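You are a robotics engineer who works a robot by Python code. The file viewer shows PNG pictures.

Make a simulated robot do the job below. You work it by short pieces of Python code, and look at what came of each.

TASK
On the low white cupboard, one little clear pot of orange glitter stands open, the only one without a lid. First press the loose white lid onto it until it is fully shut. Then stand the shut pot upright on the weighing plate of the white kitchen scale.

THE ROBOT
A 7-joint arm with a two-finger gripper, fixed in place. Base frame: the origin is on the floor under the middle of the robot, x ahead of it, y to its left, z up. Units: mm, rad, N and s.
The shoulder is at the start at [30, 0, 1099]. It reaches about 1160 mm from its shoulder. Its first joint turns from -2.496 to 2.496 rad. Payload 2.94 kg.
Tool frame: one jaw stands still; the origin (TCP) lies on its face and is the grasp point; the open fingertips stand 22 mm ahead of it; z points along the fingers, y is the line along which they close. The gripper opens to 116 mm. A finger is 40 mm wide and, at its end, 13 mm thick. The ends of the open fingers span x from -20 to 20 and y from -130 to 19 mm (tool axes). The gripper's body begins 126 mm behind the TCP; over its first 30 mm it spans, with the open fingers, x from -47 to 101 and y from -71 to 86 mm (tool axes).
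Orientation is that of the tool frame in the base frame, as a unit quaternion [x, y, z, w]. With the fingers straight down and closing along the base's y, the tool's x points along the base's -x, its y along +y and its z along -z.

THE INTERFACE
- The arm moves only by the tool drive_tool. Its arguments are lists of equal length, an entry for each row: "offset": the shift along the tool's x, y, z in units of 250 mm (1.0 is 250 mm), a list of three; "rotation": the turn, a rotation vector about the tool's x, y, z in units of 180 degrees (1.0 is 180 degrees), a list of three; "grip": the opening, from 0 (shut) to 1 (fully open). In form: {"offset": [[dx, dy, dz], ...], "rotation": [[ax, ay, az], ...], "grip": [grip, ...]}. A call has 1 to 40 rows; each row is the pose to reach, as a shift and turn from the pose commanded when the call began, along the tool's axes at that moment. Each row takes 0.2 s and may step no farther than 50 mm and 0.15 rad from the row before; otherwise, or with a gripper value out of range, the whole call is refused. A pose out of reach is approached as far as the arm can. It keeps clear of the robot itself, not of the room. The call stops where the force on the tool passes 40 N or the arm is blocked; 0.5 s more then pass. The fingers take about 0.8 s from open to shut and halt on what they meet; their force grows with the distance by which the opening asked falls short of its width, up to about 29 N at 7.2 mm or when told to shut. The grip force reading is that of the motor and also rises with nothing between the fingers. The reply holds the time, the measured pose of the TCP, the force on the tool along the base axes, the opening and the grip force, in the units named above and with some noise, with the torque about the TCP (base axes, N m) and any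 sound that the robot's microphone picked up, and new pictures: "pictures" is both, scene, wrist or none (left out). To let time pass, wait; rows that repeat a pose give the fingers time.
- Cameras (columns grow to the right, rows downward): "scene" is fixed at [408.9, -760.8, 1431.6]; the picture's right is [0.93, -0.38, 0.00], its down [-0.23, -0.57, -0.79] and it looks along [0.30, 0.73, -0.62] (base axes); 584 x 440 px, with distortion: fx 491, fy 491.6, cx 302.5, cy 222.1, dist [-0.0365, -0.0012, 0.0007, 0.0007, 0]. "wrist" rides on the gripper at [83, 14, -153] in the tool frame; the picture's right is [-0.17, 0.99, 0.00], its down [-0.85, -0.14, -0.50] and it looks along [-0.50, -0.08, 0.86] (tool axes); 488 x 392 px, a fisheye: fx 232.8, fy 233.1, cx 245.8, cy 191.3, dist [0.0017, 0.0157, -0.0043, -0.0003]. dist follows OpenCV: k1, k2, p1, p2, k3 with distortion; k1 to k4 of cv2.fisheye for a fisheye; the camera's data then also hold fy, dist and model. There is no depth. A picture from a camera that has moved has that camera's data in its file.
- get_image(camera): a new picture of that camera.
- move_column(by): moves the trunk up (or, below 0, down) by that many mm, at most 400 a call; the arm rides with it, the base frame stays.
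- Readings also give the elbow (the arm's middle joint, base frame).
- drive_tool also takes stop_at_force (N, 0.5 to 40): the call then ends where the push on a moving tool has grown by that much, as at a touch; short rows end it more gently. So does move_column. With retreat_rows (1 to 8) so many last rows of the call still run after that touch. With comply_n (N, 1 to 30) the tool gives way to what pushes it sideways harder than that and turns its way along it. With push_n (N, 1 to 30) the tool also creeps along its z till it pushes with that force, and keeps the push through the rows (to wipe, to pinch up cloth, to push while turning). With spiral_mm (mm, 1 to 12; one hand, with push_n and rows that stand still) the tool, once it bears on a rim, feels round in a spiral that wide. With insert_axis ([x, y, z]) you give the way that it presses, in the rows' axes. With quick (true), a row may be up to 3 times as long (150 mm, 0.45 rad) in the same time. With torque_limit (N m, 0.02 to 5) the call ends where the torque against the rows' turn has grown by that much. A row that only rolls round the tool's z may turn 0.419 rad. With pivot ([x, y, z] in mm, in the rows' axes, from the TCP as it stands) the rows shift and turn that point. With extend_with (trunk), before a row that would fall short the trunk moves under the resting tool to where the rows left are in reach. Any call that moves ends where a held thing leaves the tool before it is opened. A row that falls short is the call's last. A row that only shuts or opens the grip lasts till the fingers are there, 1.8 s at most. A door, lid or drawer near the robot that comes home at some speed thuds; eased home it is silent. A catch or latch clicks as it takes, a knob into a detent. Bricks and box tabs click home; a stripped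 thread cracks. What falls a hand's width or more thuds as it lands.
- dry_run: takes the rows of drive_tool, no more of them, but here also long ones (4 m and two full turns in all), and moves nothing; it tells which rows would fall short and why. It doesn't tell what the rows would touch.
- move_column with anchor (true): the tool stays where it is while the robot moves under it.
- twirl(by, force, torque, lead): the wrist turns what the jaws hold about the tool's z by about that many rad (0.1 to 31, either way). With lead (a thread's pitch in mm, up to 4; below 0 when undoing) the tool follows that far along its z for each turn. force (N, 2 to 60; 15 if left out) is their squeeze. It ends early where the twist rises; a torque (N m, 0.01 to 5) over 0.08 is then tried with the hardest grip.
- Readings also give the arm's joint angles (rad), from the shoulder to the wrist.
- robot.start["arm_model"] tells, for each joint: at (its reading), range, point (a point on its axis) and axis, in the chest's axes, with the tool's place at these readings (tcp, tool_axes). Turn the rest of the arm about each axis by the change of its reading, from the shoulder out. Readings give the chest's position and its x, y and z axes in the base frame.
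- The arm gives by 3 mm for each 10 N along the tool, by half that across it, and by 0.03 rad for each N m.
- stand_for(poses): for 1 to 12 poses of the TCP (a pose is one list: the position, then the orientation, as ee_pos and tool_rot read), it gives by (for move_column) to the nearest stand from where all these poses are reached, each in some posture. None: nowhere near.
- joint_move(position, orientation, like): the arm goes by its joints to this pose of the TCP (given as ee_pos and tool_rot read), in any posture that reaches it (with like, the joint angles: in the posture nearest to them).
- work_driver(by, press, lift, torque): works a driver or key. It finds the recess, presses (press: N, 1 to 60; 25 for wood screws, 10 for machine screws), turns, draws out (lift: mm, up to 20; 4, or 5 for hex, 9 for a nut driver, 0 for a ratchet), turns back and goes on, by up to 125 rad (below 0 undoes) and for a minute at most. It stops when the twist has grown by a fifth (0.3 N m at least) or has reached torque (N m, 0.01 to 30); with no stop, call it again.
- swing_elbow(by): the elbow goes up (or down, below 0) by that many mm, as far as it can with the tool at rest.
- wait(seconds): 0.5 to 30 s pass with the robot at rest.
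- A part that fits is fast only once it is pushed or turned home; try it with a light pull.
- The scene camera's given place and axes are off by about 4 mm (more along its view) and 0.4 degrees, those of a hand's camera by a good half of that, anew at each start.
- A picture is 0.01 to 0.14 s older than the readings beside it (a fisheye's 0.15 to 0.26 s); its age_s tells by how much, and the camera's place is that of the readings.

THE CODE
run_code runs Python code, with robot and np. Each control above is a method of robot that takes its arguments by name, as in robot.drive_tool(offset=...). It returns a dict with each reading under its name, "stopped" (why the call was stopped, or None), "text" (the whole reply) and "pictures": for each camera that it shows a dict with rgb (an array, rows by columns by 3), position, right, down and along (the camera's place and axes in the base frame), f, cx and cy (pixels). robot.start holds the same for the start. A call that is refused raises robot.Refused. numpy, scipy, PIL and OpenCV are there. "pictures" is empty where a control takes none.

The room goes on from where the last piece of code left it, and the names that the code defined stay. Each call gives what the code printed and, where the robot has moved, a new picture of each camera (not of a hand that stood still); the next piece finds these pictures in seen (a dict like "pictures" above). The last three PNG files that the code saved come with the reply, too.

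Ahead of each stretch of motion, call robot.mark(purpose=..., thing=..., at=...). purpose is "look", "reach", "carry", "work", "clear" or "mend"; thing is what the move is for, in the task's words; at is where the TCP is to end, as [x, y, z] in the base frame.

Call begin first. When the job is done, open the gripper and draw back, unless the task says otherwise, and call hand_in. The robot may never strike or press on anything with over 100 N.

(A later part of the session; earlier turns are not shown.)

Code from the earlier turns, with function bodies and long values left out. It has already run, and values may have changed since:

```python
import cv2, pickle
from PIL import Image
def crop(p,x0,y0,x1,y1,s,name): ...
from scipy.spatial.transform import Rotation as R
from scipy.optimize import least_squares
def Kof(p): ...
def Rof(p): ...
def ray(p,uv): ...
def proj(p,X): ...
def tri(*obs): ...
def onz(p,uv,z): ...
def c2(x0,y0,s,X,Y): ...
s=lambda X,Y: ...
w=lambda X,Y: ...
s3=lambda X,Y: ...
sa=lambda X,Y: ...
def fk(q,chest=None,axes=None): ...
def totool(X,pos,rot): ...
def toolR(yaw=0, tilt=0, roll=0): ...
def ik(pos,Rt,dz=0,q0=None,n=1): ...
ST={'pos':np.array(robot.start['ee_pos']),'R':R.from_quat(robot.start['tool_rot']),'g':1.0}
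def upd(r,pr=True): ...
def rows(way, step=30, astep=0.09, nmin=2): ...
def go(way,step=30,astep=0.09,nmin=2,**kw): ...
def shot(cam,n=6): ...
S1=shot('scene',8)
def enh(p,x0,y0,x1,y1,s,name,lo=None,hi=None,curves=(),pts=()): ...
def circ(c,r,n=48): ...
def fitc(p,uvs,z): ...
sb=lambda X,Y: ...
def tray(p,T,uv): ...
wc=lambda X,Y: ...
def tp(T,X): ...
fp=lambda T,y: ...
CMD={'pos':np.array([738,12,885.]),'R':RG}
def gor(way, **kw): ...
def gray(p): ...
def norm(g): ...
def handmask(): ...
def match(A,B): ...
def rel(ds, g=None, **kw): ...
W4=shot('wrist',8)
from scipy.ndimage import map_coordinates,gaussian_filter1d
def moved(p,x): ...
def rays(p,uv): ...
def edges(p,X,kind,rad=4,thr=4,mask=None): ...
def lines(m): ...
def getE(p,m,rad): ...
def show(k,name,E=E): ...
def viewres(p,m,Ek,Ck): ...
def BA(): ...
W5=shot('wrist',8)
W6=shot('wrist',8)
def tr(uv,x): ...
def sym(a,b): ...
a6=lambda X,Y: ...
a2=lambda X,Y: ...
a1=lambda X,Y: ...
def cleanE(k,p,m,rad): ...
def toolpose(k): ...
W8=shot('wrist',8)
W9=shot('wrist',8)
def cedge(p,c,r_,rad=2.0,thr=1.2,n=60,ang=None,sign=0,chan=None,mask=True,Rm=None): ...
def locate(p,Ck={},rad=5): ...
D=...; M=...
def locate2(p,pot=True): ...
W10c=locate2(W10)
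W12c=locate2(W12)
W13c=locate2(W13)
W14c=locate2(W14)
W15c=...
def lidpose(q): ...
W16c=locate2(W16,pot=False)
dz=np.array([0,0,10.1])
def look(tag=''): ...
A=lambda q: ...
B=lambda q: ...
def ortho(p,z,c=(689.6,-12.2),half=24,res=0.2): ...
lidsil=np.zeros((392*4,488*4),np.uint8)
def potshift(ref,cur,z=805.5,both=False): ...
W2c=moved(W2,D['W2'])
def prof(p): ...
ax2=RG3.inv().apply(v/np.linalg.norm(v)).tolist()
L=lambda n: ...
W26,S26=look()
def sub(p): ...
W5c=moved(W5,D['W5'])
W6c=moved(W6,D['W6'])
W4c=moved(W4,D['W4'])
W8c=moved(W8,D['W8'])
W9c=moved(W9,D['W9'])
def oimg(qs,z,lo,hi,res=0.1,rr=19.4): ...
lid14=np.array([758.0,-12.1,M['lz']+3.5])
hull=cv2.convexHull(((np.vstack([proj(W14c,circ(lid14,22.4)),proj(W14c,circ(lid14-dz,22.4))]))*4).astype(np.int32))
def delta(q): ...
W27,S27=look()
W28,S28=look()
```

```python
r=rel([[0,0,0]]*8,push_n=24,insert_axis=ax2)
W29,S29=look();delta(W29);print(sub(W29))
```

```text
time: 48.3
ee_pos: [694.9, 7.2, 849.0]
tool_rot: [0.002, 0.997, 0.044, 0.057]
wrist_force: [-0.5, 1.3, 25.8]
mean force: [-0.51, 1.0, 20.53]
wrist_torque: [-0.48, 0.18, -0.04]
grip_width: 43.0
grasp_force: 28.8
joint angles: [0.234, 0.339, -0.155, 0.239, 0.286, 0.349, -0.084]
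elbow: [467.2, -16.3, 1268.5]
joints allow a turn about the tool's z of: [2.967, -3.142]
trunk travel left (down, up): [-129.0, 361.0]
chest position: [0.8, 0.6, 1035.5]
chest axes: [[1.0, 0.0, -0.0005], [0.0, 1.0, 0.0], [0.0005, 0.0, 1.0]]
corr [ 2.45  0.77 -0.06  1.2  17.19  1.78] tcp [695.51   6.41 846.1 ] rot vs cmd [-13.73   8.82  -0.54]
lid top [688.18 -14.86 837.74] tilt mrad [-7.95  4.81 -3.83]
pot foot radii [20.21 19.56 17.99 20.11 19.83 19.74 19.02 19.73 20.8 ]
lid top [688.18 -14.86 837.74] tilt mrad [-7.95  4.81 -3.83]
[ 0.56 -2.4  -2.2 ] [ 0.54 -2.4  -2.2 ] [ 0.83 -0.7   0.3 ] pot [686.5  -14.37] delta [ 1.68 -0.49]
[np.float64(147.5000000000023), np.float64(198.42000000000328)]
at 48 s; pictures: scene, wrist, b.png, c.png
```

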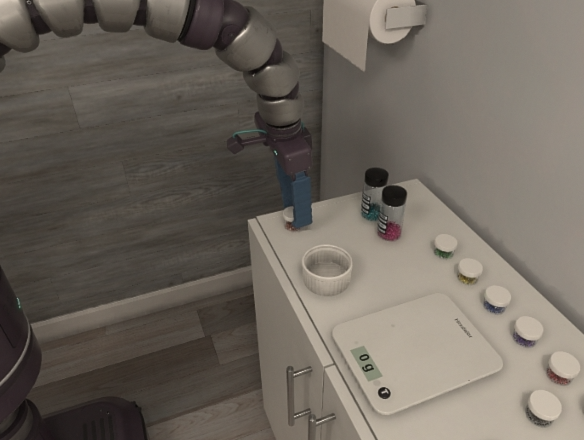

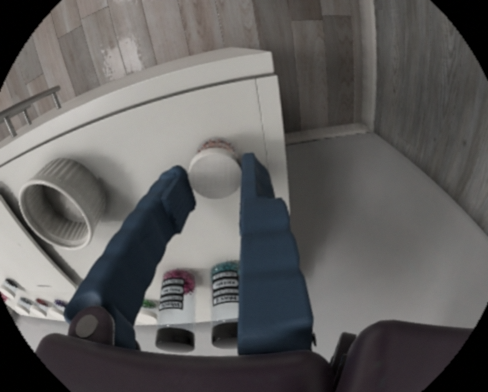

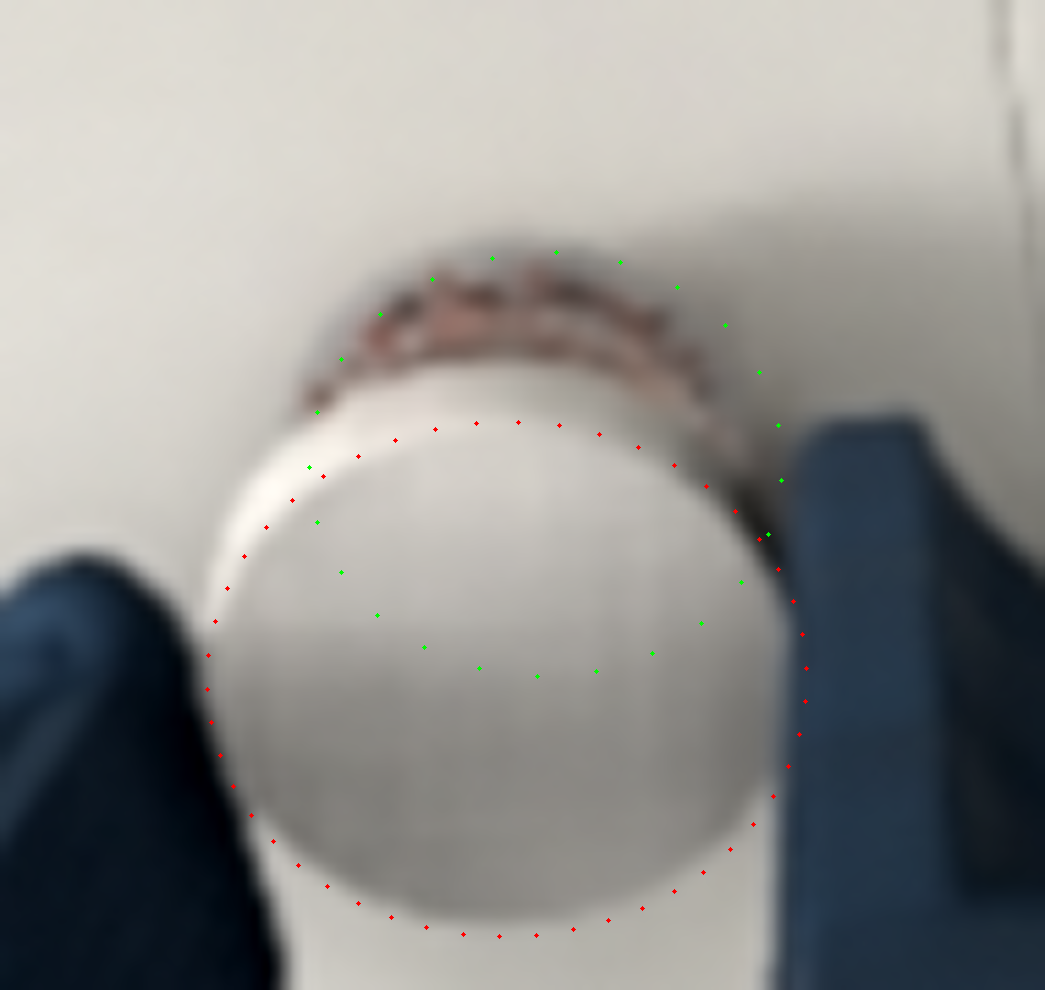

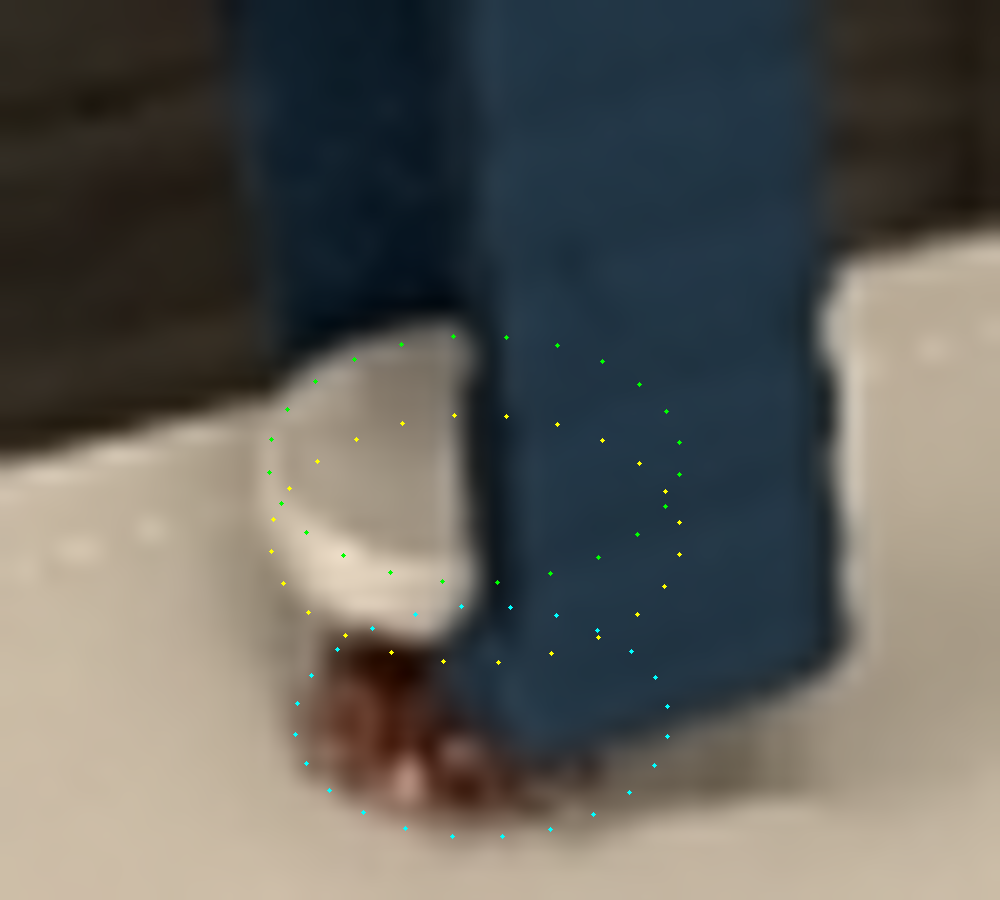

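```python
robot.mark(purpose='work',thing='loose white lid onto the pot of orange glitter',at=[703,-18,855])
g=ST['g']
r=rel([[0.3,0,4],[0.6,0,8],[0.8,0,10.5],[0.8,0,10.5],[0.8,0,10.5]],g=[g,g,g,g,52/116])
if r['grip_width']>49:
    p=CMD['pos'].copy();g=ST['g']
    r=rel([[0,2,2],[0,3,7],[1,3,14],[3,1,20],[6,-8,22],[8,-18,21],[8.7,-24.4,19.5],[8.7,-24.4,19.5]])
W30=locate2(shot('wrist',8),pot=False);S30=moved(shot('scene',8),D['S'])
PC=np.array([687.3,-14.7])
enh(W30,190,100,300,210,9,'b.png',20,200,curves=[circ([*PC,840.6],20.9,24),circ([*PC,830.5],20.9,24),circ([*PC,801.5],19.2,24)])
enh(S30,270,190,320,235,20,'c.png',30,190,curves=[circ([*PC,840.6],20.9,24),circ([*PC,830.5],20.9,24),circ([*PC,801.5],19.2,24)])
```

```text
time: 49.8
ee_pos: [693.5, 7.9, 848.8]
tool_rot: [0.002, 0.997, 0.053, 0.054]
wrist_force: [-0.1, 1.3, 0.2]
mean force: [0.08, -0.01, 0.76]
wrist_torque: [0.01, -0.02, 0.0]
grip_width: 52.2
grasp_force: 0.3
joint angles: [0.232, 0.337, -0.147, 0.241, 0.298, 0.351, -0.105]
elbow: [468.0, -19.6, 1274.0]
joints allow a turn about the tool's z of: [2.967, -3.142]
trunk travel left (down, up): [-129.0, 361.0]
chest position: [2.9, -0.3, 1034.8]
chest axes: [[1.0, 0.0, -0.0023], [0.0, 1.0, 0.0001], [0.0023, -0.0001, 1.0]]
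time: 51.5
ee_pos: [702.1, -19.2, 869.1]
tool_rot: [0.002, 0.997, 0.053, 0.053]
wrist_force: [-0.3, -0.9, 0.4]
wrist_torque: [0.0, 0.02, 0.01]
grip_width: 52.2
grasp_force: 0.1
joint angles: [0.257, 0.34, -0.131, 0.218, 0.271, 0.379, -0.124]
elbow: [466.0, -37.4, 1277.2]
joints allow a turn about the tool's z of: [3.142, -3.142]
trunk travel left (down, up): [-129.0, 361.0]
chest position: [2.9, -0.6, 1034.8]
chest axes: [[1.0, 0.0, -0.0023], [0.0, 1.0, 0.0004], [0.0023, -0.0004, 1.0]]
corr [-0.33  3.99  0.32 -0.32  2.15  0.66] tcp [702.41 -15.19 867.75] rot vs cmd [ 4.95 -0.03 -0.6 ]
at 52 s; pictures: scene, wrist, b.png, c.png
```

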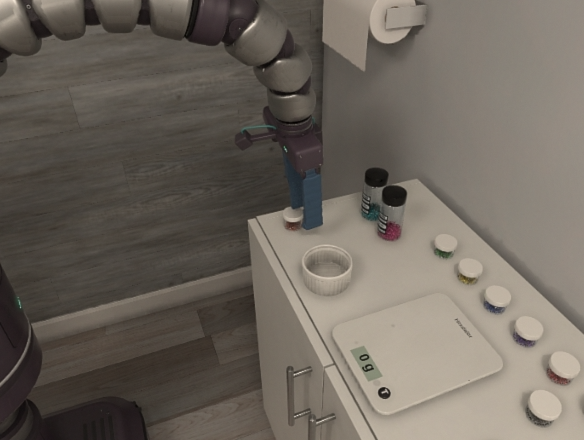

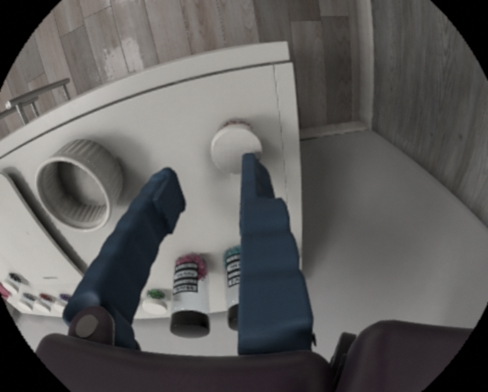

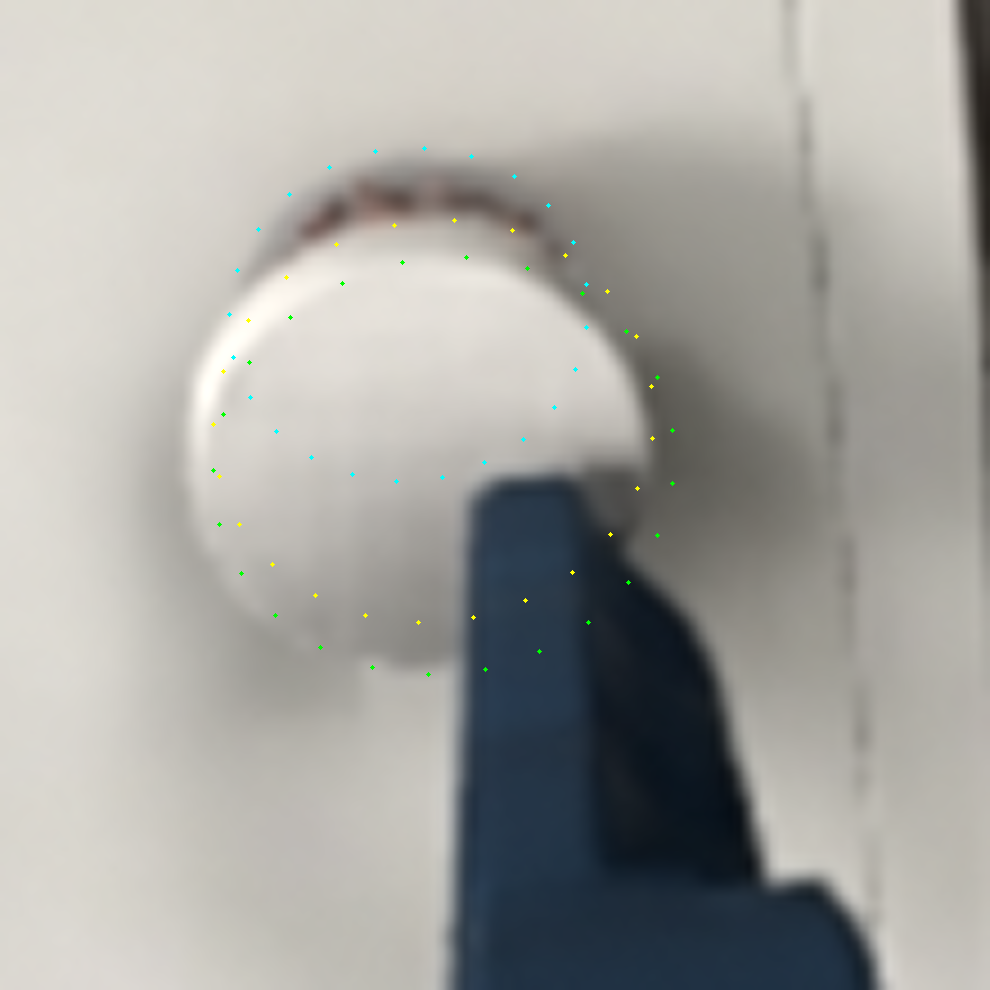

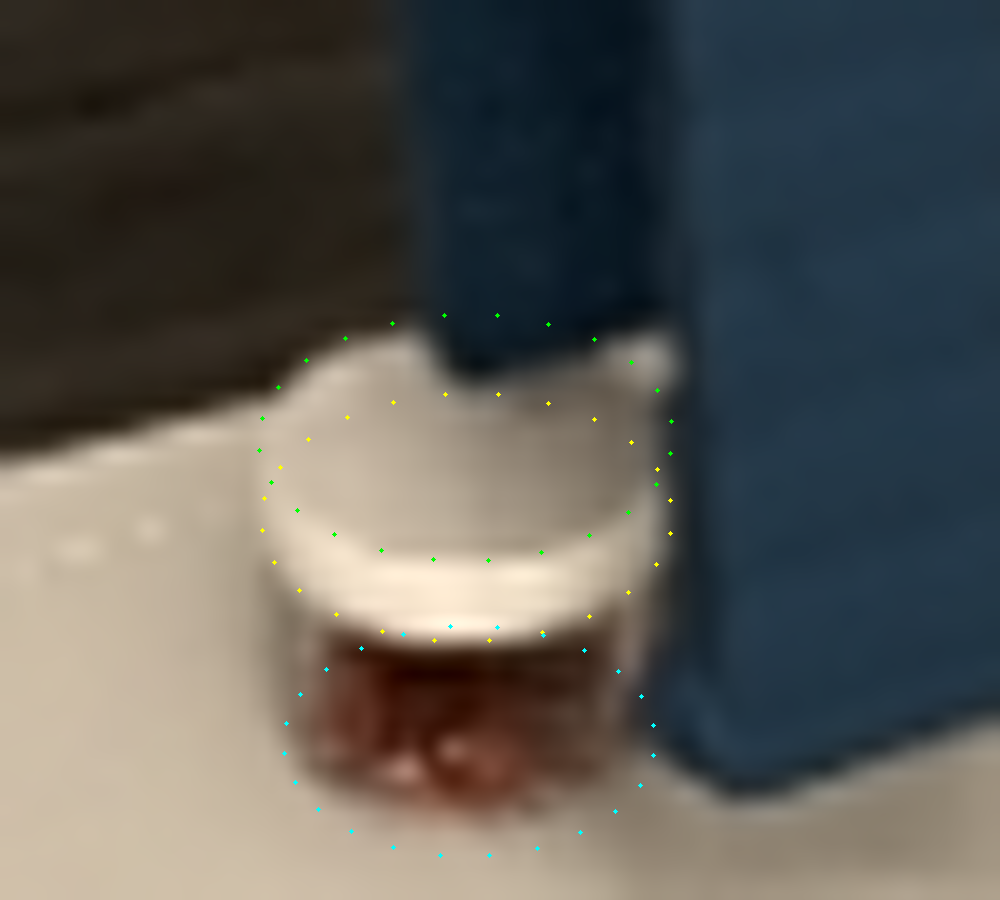

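```python
e=cleanE('',W30,M,4);enh(W30,0,0,488,392,2,'a.png',0,220,pts=np.vstack(list(e.values())),curves=[np.linspace(a,b,30) for k,(a,b,_) in lines(M).items() if k!='v'])
w30=lambda q:c2(190,100,9,*q)
top=[w30(q) for q in [(186,450),(197,530),(240,600),(320,652),(410,668),(455,662),(652,440),(630,360),(580,300),(510,262),(430,250)]]
bot=[w30(q) for q in [(200,360),(240,295),(300,243),(370,219),(430,216),(500,232),(560,268)]]
for z in (838,840.6,843):print(z,fitc(W30,top,z),fitc(W30,bot,z-10.1))
print(W30['position'])
Image.fromarray(np.hstack([oimg([W30],806.5,50,185,rr=17.5),oimg([W28],806.5,50,185,rr=17.5)])).save('b.png')
enh(S30,275,198,312,238,24,'c.png',30,190)
```

```text
838 (array([687.29, -16.77,  21.28]), np.float64(0.24332424494616944)) (array([687.02, -17.04,  20.72]), np.float64(0.14791545111414806))
840.6 (array([686.04, -16.77,  20.96]), np.float64(0.2396655837327053)) (array([685.84, -17.04,  20.42]), np.float64(0.14581411010411927))
843 (array([684.88, -16.77,  20.66]), np.float64(0.2362883579121764)) (array([684.75, -17.04,  20.15]), np.float64(0.14387441062992679))
[ 603.97  -16.81 1010.92]
at 52 s; pictures: a.png, b.png, c.png
```

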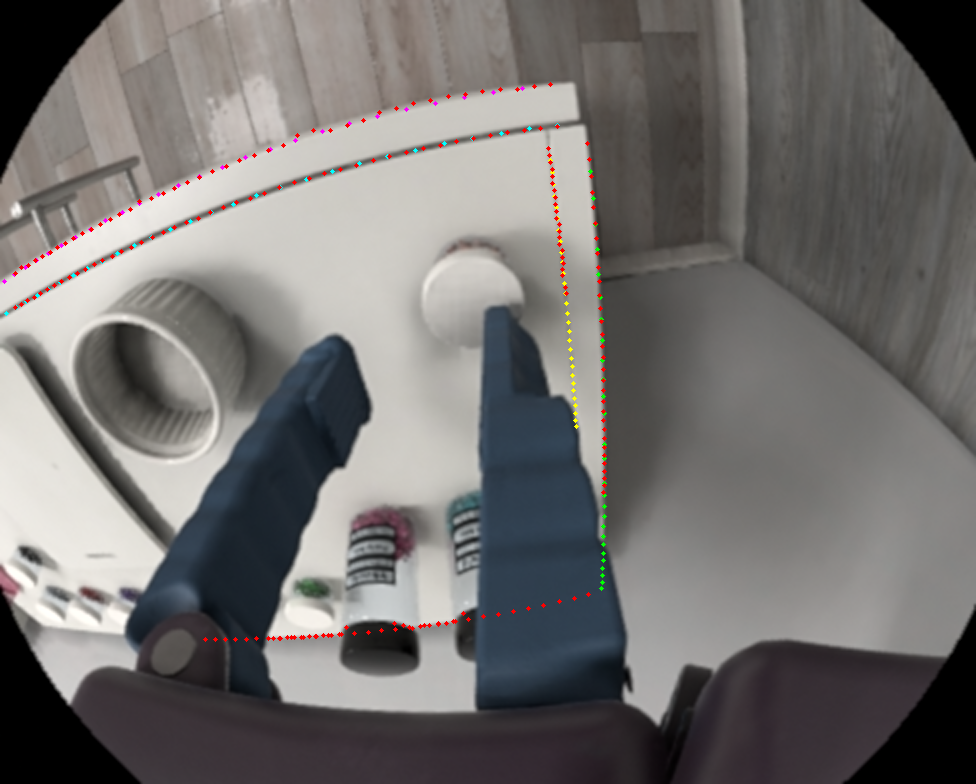

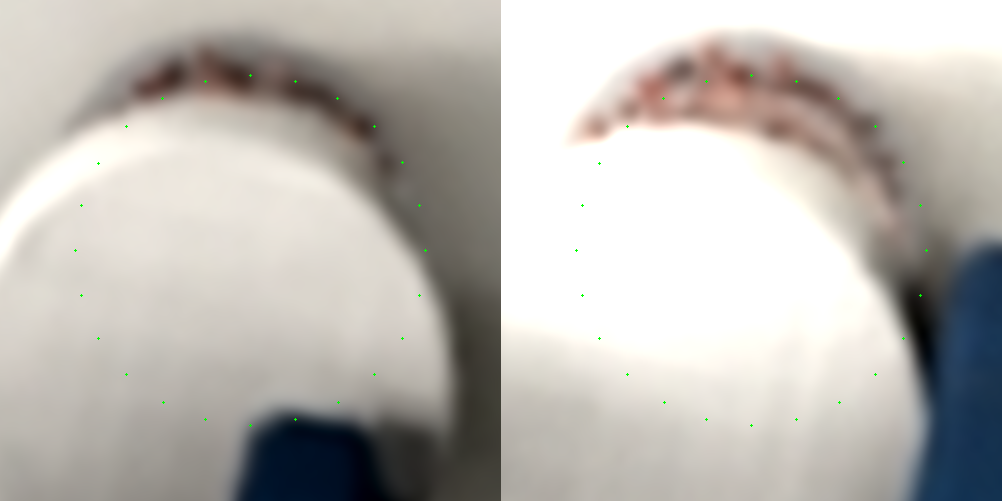

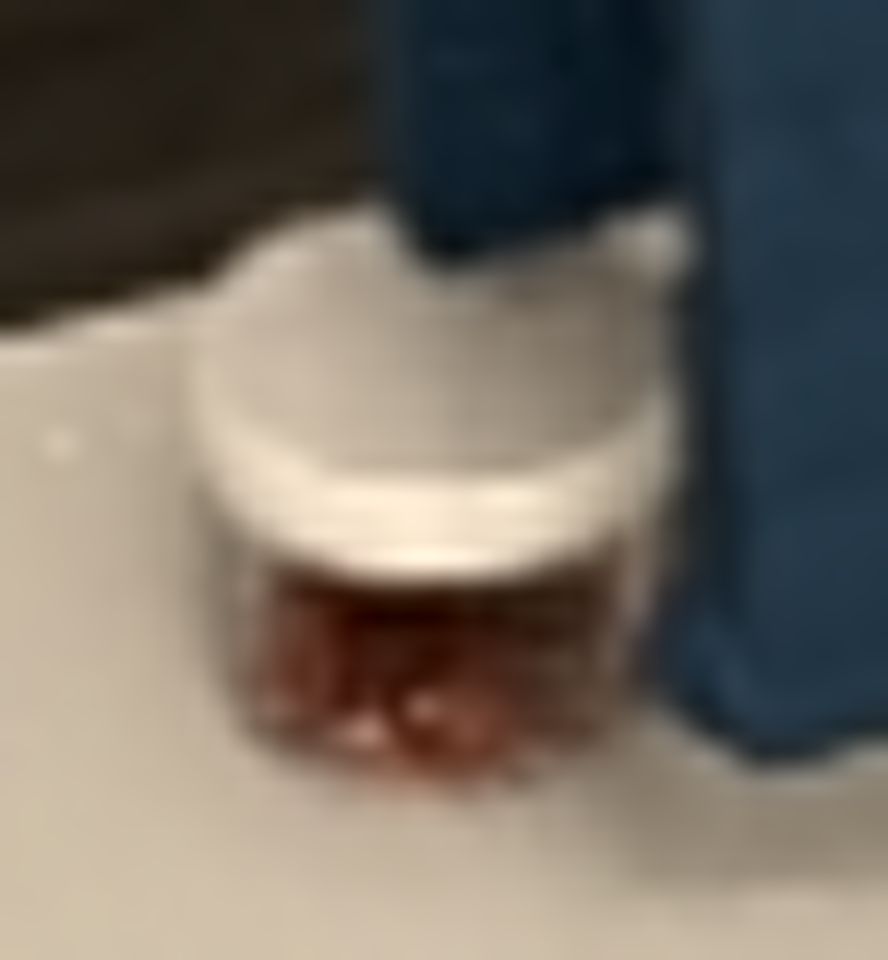

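```python
Sc=moved(S1,D['S'])
def lr(p,c,zs,half=27,chan=(1/3,1/3,1/3)):
    v=np.array(c)[:2]-p['position'][:2];v/=np.linalg.norm(v);rt=np.array([v[1],-v[0]]);t=np.arange(-half,half+.01,0.1)
    g=p['rgbf']@np.array(chan);pr=[]
    for z in zs:
        uv=proj(p,np.c_[c[0]+t*rt[0],c[1]+t*rt[1],np.full(len(t),z)]);pr.append(map_coordinates(g,[uv[:,1],uv[:,0]],order=3))
    return t,np.mean(pr,0)
def plot(curves,name):
    im=np.full((300*len(curves),1100,3),255,np.uint8)
    for k,(lab,t,v) in enumerate(curves):
        for x in range(-26,27,1):cv2.line(im,(550+x*20,k*300),(550+x*20,k*300+290),(150,150,150) if x%5==0 else (225,225,225),1)
        y=(v-v.min())/(np.ptp(v));cv2.polylines(im,[np.c_[550+t*20,k*300+280-y*260].astype(np.int32)],False,(200,0,0),2);cv2.putText(im,lab,(480,k*300+20),0,.6,(0,0,0))
    Image.fromarray(im).save(name)
plot([('pot S1',*lr(Sc,(689.5,-12.2),(822,824,826,828),chan=(1,0,0))),('lid S1',*lr(Sc,(756.3,-12.2),(809,810))),('lid S1 low',*lr(Sc,(756.3,-12.2),(802,803))),('glitter S1',*lr(Sc,(689.5,-12.2),(804,806,808),chan=(0,1,0)))],'a.png')
plot([('pot S30',*lr(S30,(687.3,-14.7),(812,815,818),chan=(1,0,0))),('lid S30',*lr(S30,(687.3,-14.7),(833,836,838))),('glitter S30',*lr(S30,(687.3,-14.7),(804,806,808),chan=(0,1,0))),('lid S28',*lr(S28,(687.3,-14.7),(833,836,838)))],'b.png')
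def along(p,c,z,half=27,ang=0):
    t=np.arange(-half,half+.01,0.1);d=np.array([np.cos(ang),np.sin(ang)]);pr=[]
    for o in (-1.5,0,1.5):
        uv=proj(p,np.c_[c[0]+t*d[0]-o*d[1],c[1]+t*d[1]+o*d[0],np.full(len(t),z)]);pr.append(map_coordinates(gray(p),[uv[:,1],uv[:,0]],order=3))
    return t,np.mean(pr,0)
plot([('W5 z0',*along(W5c,(756.3,-12.2),801.5)),('W2 z0',*along(W2c,(756.3,-12.2),801.5)),('W12 z0',*along(W12c,(757,-12.1),801.5)),('W12 y',*along(W12c,(757,-12.1),810,ang=np.pi/2))],'c.png')
```

```text
at 52 s; pictures: a.png, b.png, c.png
```

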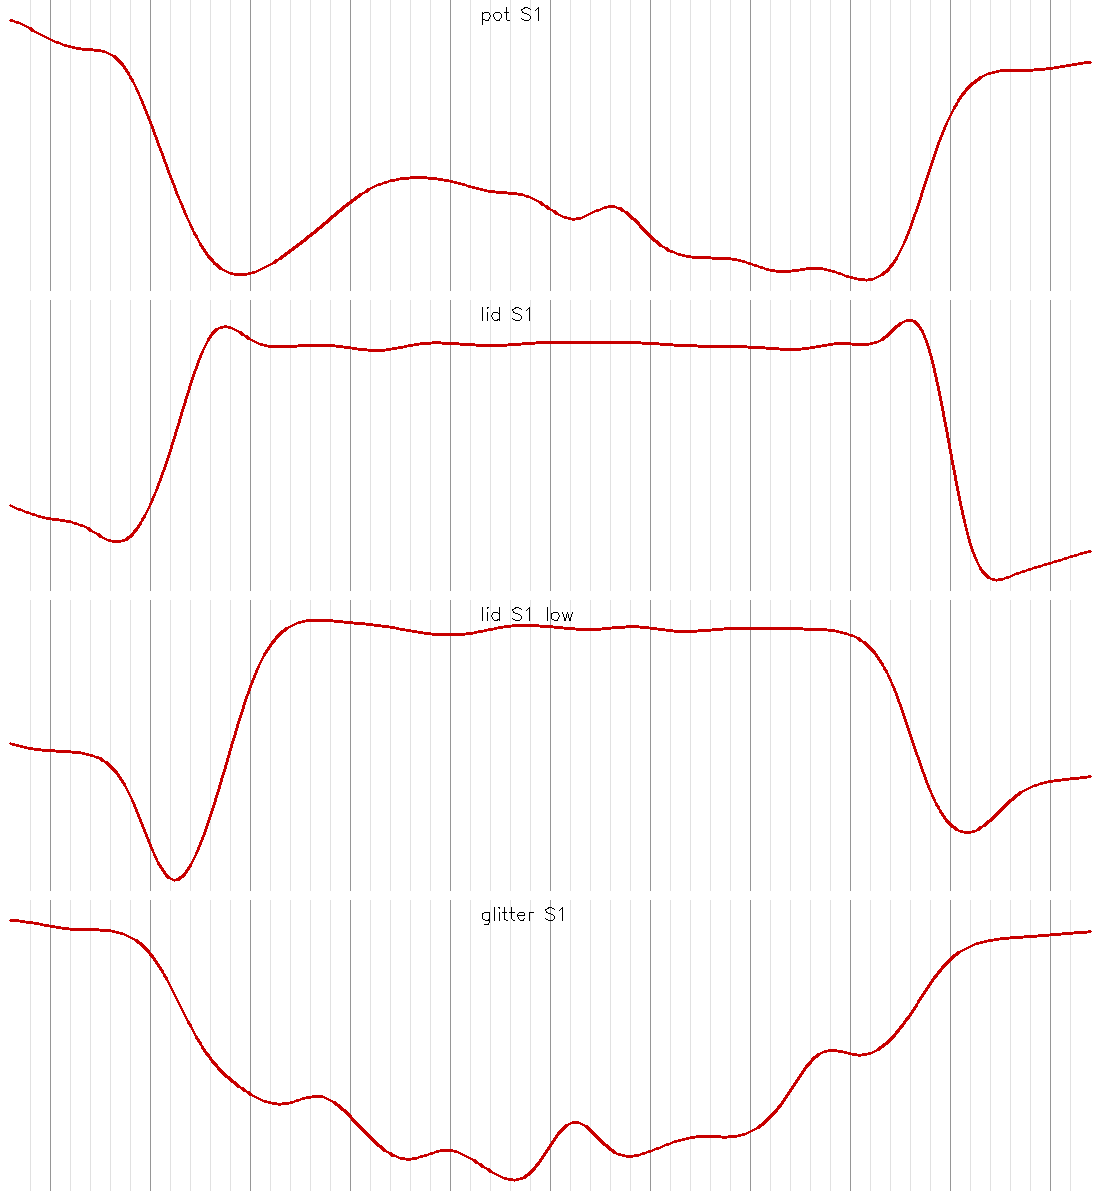

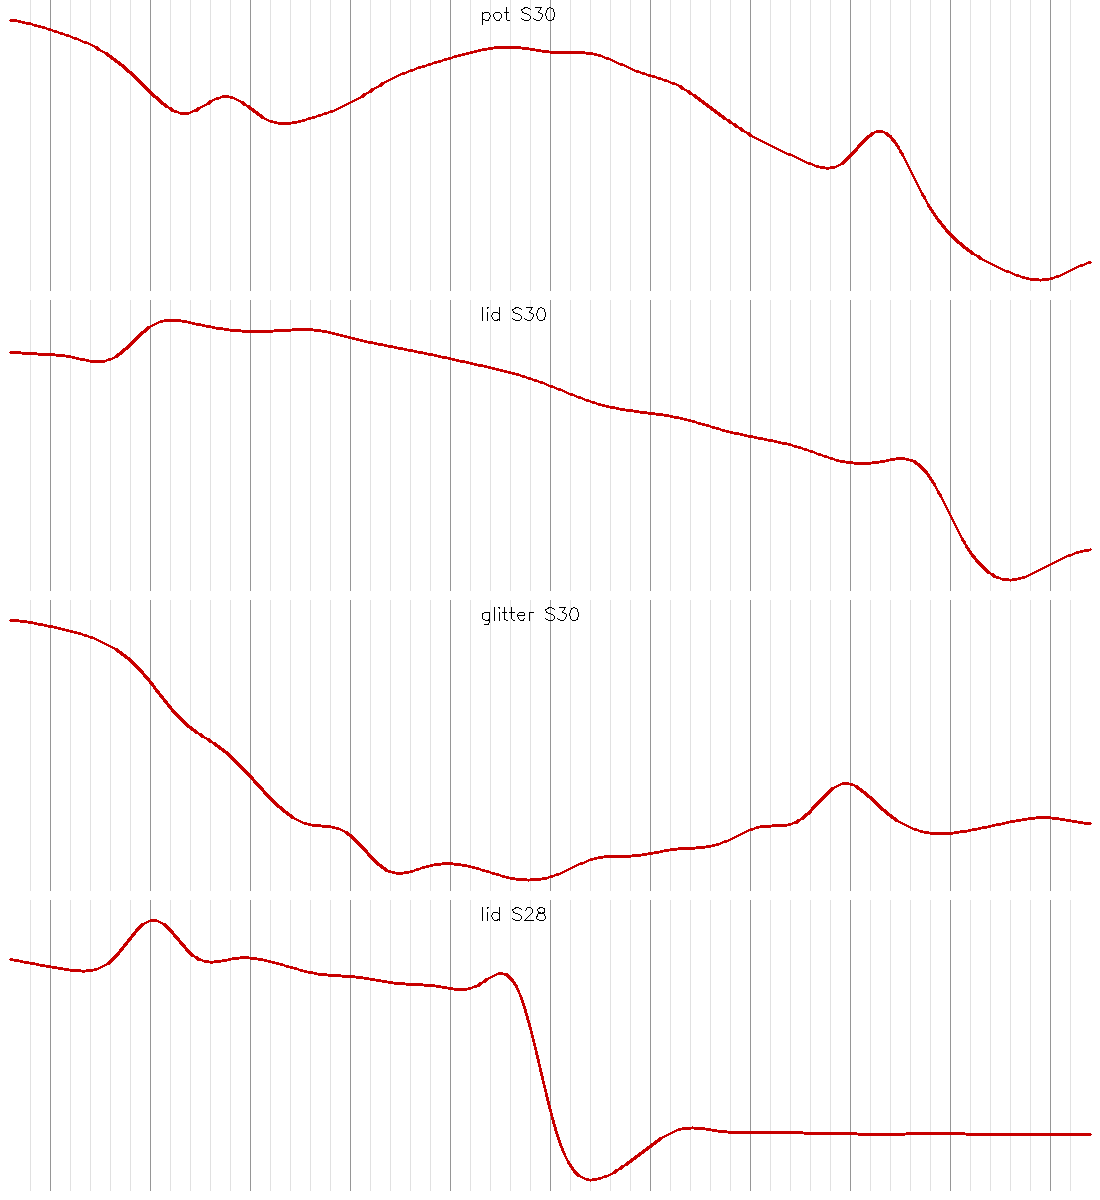

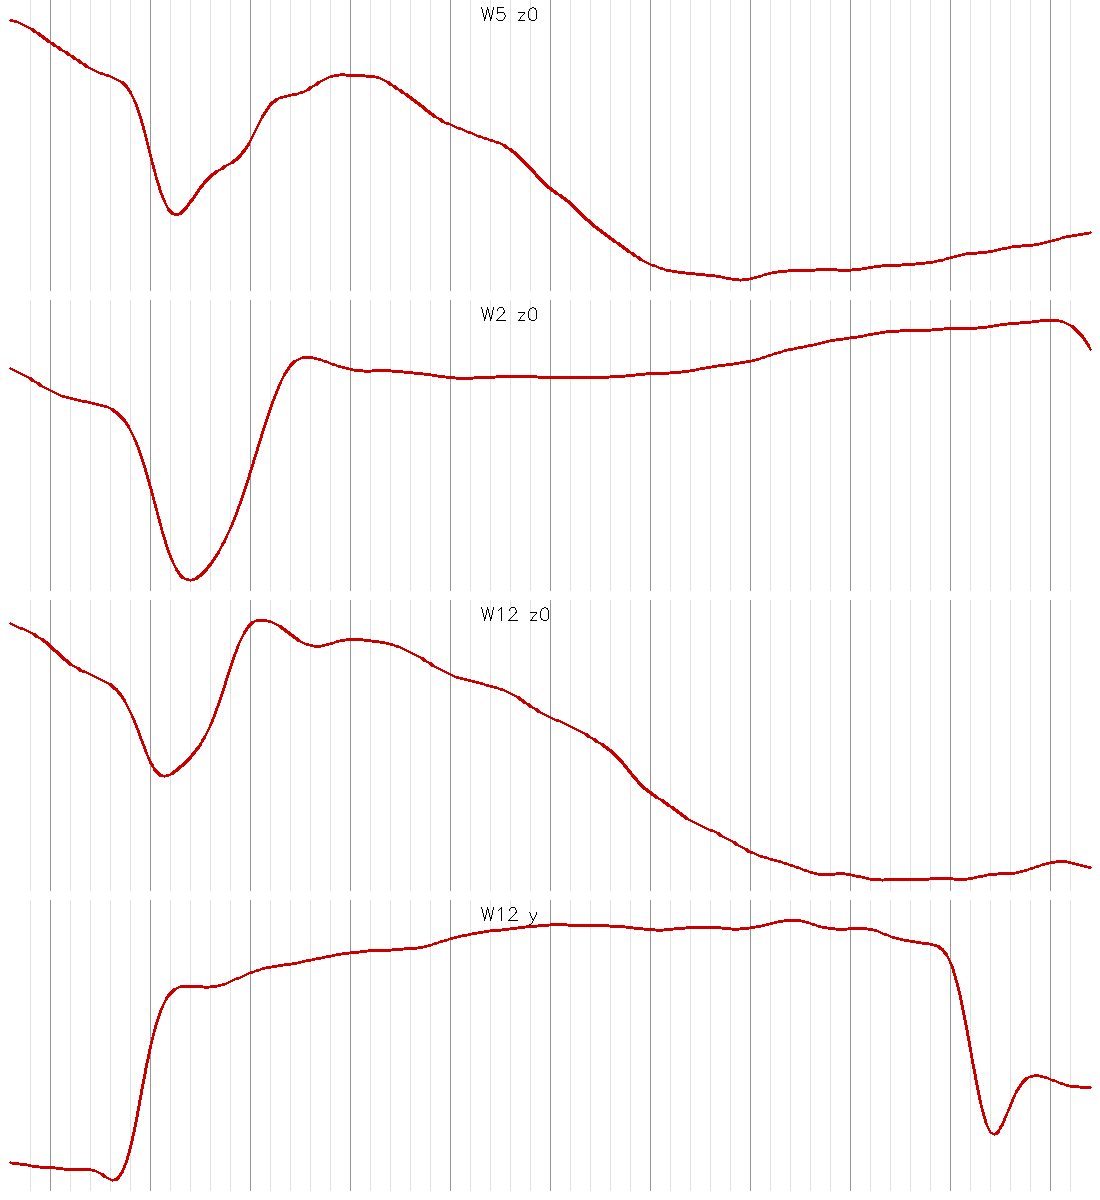

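```python
def look2(zt=840.6,pcx=None):
    q=locate2(shot('wrist',8),pot=False);s_=moved(shot('scene',8),D['S']);c_=PC if pcx is None else pcx
    cv=[circ([*c_,zt],20.9,24),circ([*c_,zt-10.1],20.9,24),circ([*c_,801.5],19.2,24)]
    u,v=proj(q,[*c_,zt])[0].astype(int)
    enh(q,u-50,max(0,v-55),u+50,v+45,10,'b.png',20,200,curves=cv);enh(s_,270,190,320,235,20,'c.png',30,190,curves=cv);return q,s_
r=rel([[0.3,0,-z] for z in (2,3.5,4.5,5.5,6.5,7.5,8.5,9.5,10.5,11.5)],stop_at_force=3)
r=rel([[0,0,0]]*7,push_n=14,insert_axis=ax2)
W31,S31=look2()
```

```text
time: 53.6
ee_pos: [704.0, -17.5, 862.9]
tool_rot: [0.002, 0.997, 0.053, 0.054]
wrist_force: [0.7, -0.8, 0.4]
wrist_torque: [-0.02, 0.03, -0.01]
grip_width: 52.2
grasp_force: 0.0
joint angles: [0.257, 0.344, -0.133, 0.218, 0.269, 0.375, -0.122]
elbow: [470.6, -40.7, 1274.8]
joints allow a turn about the tool's z of: [3.142, -3.142]
trunk travel left (down, up): [-129.0, 361.0]
chest position: [2.8, -0.5, 1034.8]
chest axes: [[1.0, 0.0, -0.0023], [0.0, 1.0, 0.0003], [0.0023, -0.0003, 1.0]]
stopped in row 8: the force on the tool changed by as much as was asked; the commanded pose now lies on the row's line, as far along as the tool got
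time: 55.2
ee_pos: [703.6, -17.3, 860.9]
tool_rot: [0.002, 0.997, 0.053, 0.053]
wrist_force: [1.0, -1.4, 13.9]
mean force: [0.18, -0.82, 12.48]
wrist_torque: [0.02, 0.13, 0.02]
grip_width: 52.2
grasp_force: 0.0
joint angles: [0.257, 0.346, -0.131, 0.216, 0.267, 0.377, -0.122]
elbow: [468.4, -39.2, 1268.8]
joints allow a turn about the tool's z of: [3.142, -3.142]
trunk travel left (down, up): [-129.0, 361.0]
chest position: [1.7, -0.5, 1035.8]
chest axes: [[1.0, 0.0, -0.0014], [0.0, 1.0, 0.0003], [0.0014, -0.0003, 1.0]]
corr [-0.35  0.55  0.21 -2.92  0.44  1.45] tcp [703.69 -18.31 860.  ] rot vs cmd [0.9  1.34 1.39]
at 55 s; pictures: scene, wrist, b.png, c.png
```

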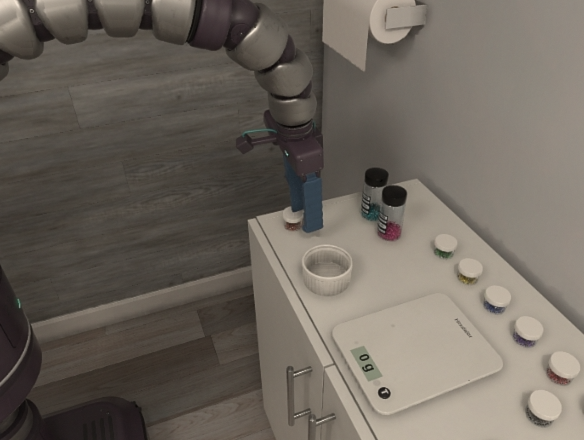

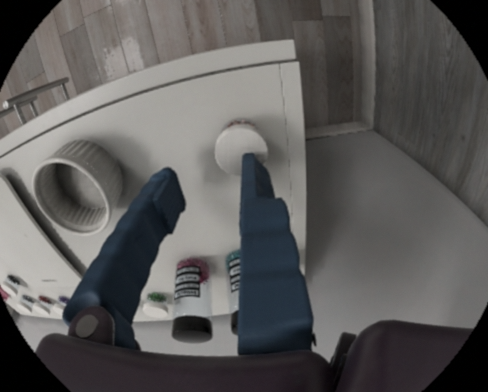

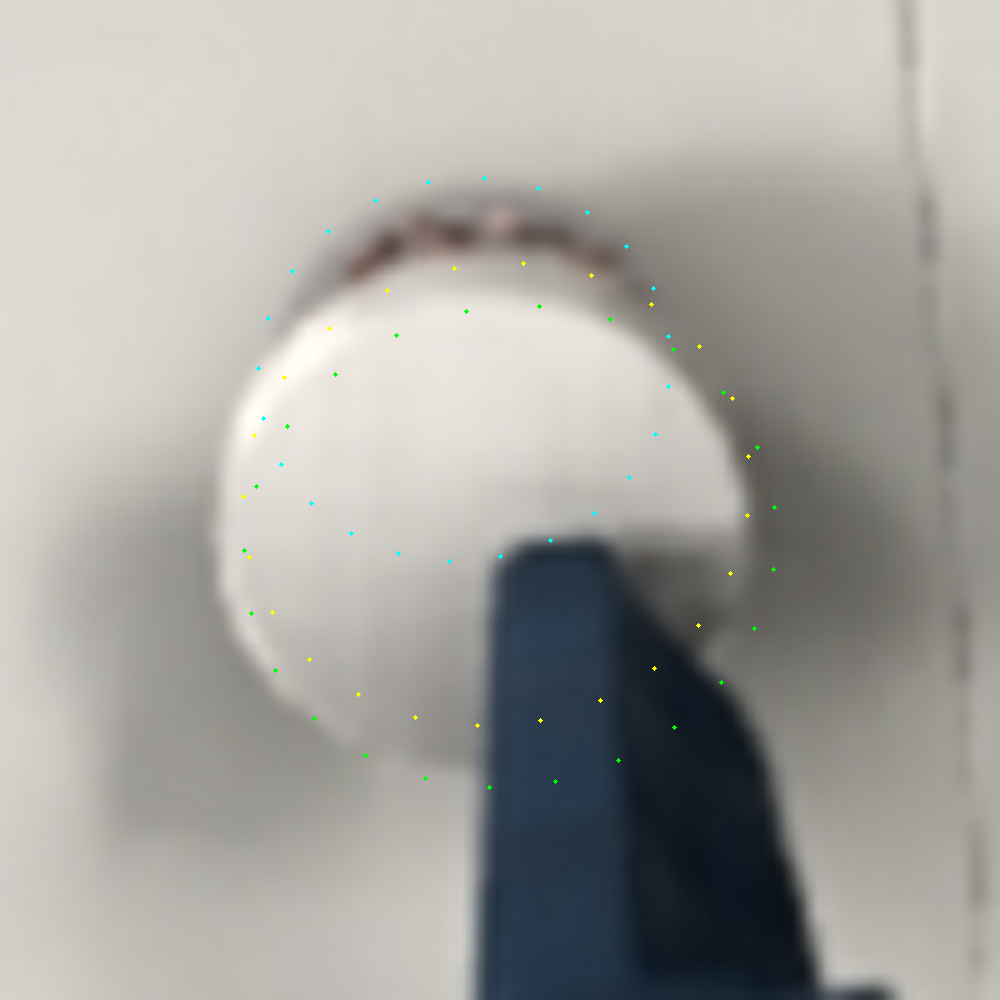

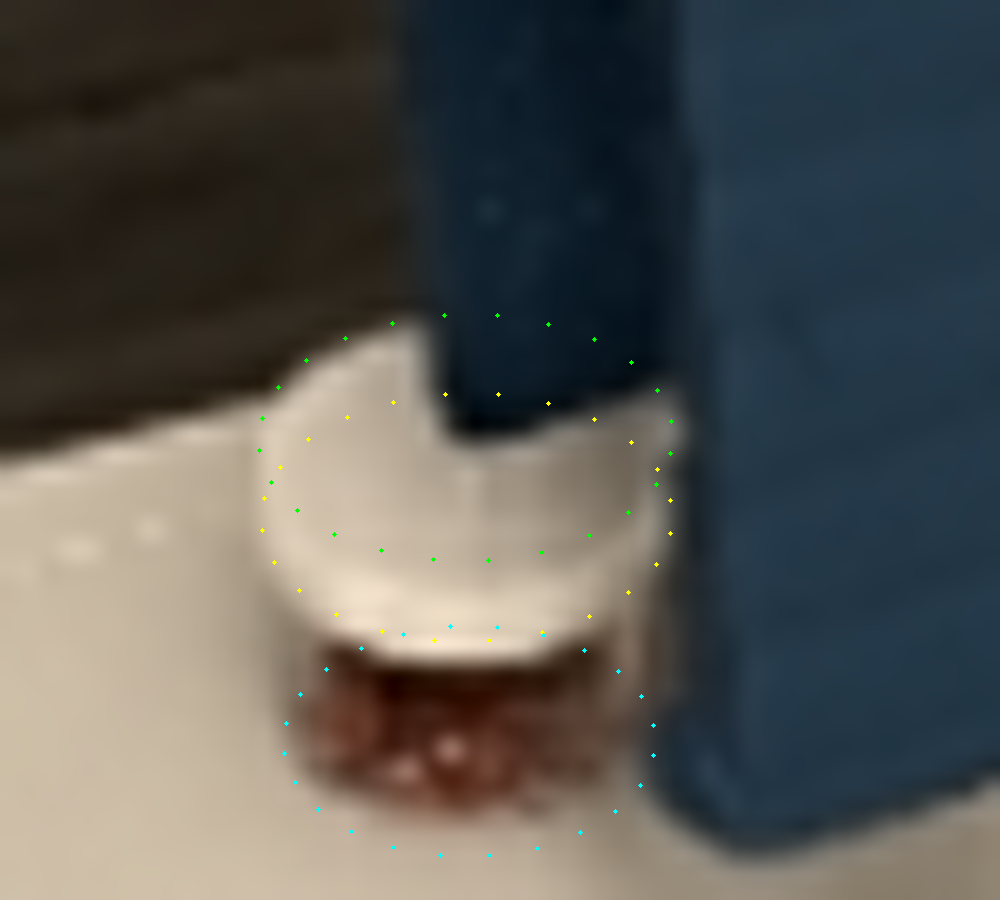

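```python
from scipy.spatial import ConvexHull
def lidpts(c,rv,r_=20.85,H=10.0,rho=1.8):
    prof_=[(r_,-H)]+[(r_-rho+rho*np.cos(a),-rho+rho*np.sin(a)) for a in np.linspace(0,np.pi/2,6)]
    X=np.vstack([circ([0,0,z],rr,72) for rr,z in prof_]);return np.array(c)+R.from_rotvec([rv[0],rv[1],0]).apply(X)
def sd(p,X,uv):
    h=ConvexHull(proj(p,X));return (np.array(uv)@h.equations[:,:2].T+h.equations[:,2]).max(1)
def fitlid(obs,x0):
    s_=least_squares(lambda x:np.concatenate([sd(p,lidpts(x[:3],np.radians(x[3:])),uv) for p,uv in obs]),x0,diff_step=None,x_scale=1,loss='soft_l1',f_scale=0.4)
    x=s_.x;n=R.from_rotvec(np.radians([x[3],x[4],0])).apply([0,0,1])
    print('top',x[:3],'tilt deg',x[3:],'bottom centre',x[:3]-10*n,'sd',np.sqrt(np.diag(np.linalg.inv(s_.jac.T@s_.jac)))*0.3,'res',np.abs(s_.fun).max());return x
def outline(p,x):
    uv=proj(p,lidpts(x[:3],np.radians(x[3:])));return uv[ConvexHull(uv).vertices][::2]
u,v=proj(W31,[*PC,840.6])[0].astype(int);w31=lambda q:c2(u-50,v-55,10,*q);s31=lambda q:c2(270,190,20,*q)
o31=[(W31,[w31(q) for q in [(214,540),(222,440),(260,355),(330,293),(400,260),(480,250),(560,257),(620,280),(710,400),(742,470),(752,530),(745,590),(720,645),(470,767),(410,758),(320,725),(260,675),(225,610)]]),
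(S31,[s31(q) for q in [(400,328),(350,345),(300,378),(256,460),(262,540),(290,600),(340,640),(400,661),(460,667),(530,660),(590,632),(668,500)]])]
x31=fitlid(o31,[686,-17,838,4,-4.])
o30=[(W30,top[:9]+bot[:6]),(S30,[s31(q) for q in [(400,330),(350,347),(300,378),(255,460),(265,550),(300,603),(350,632),(410,646),(470,648),(540,638),(600,610),(668,500)]])]
x30=fitlid(o30,[686,-17,840,0.1,0.1])
enh(W31,u-50,v-55,u+50,v+45,10,'a.png',20,200,pts=outline(W31,x31));enh(S31,270,190,320,235,20,'c.png',30,190,pts=outline(S31,x31))
Image.fromarray(np.hstack([oimg([W30],806.5,50,185,rr=17.5),oimg([W31],806.5,50,185,rr=17.5)])).save('b.png')
```

```text
top [685.4  -16.96 840.81] tilt deg [ 3.75 -2.37] bottom centre [685.82 -16.3  830.84] sd [0.23 0.18 0.3  1.27 1.61] res 1.0228295579863698
top [685.71 -16.91 841.84] tilt deg [-0.17 -2.3 ] bottom centre [686.12 -16.94 831.85] sd [0.21 0.15 0.27 1.11 1.36] res 1.0858086912020326
at 55 s; pictures: a.png, c.png, b.png
```

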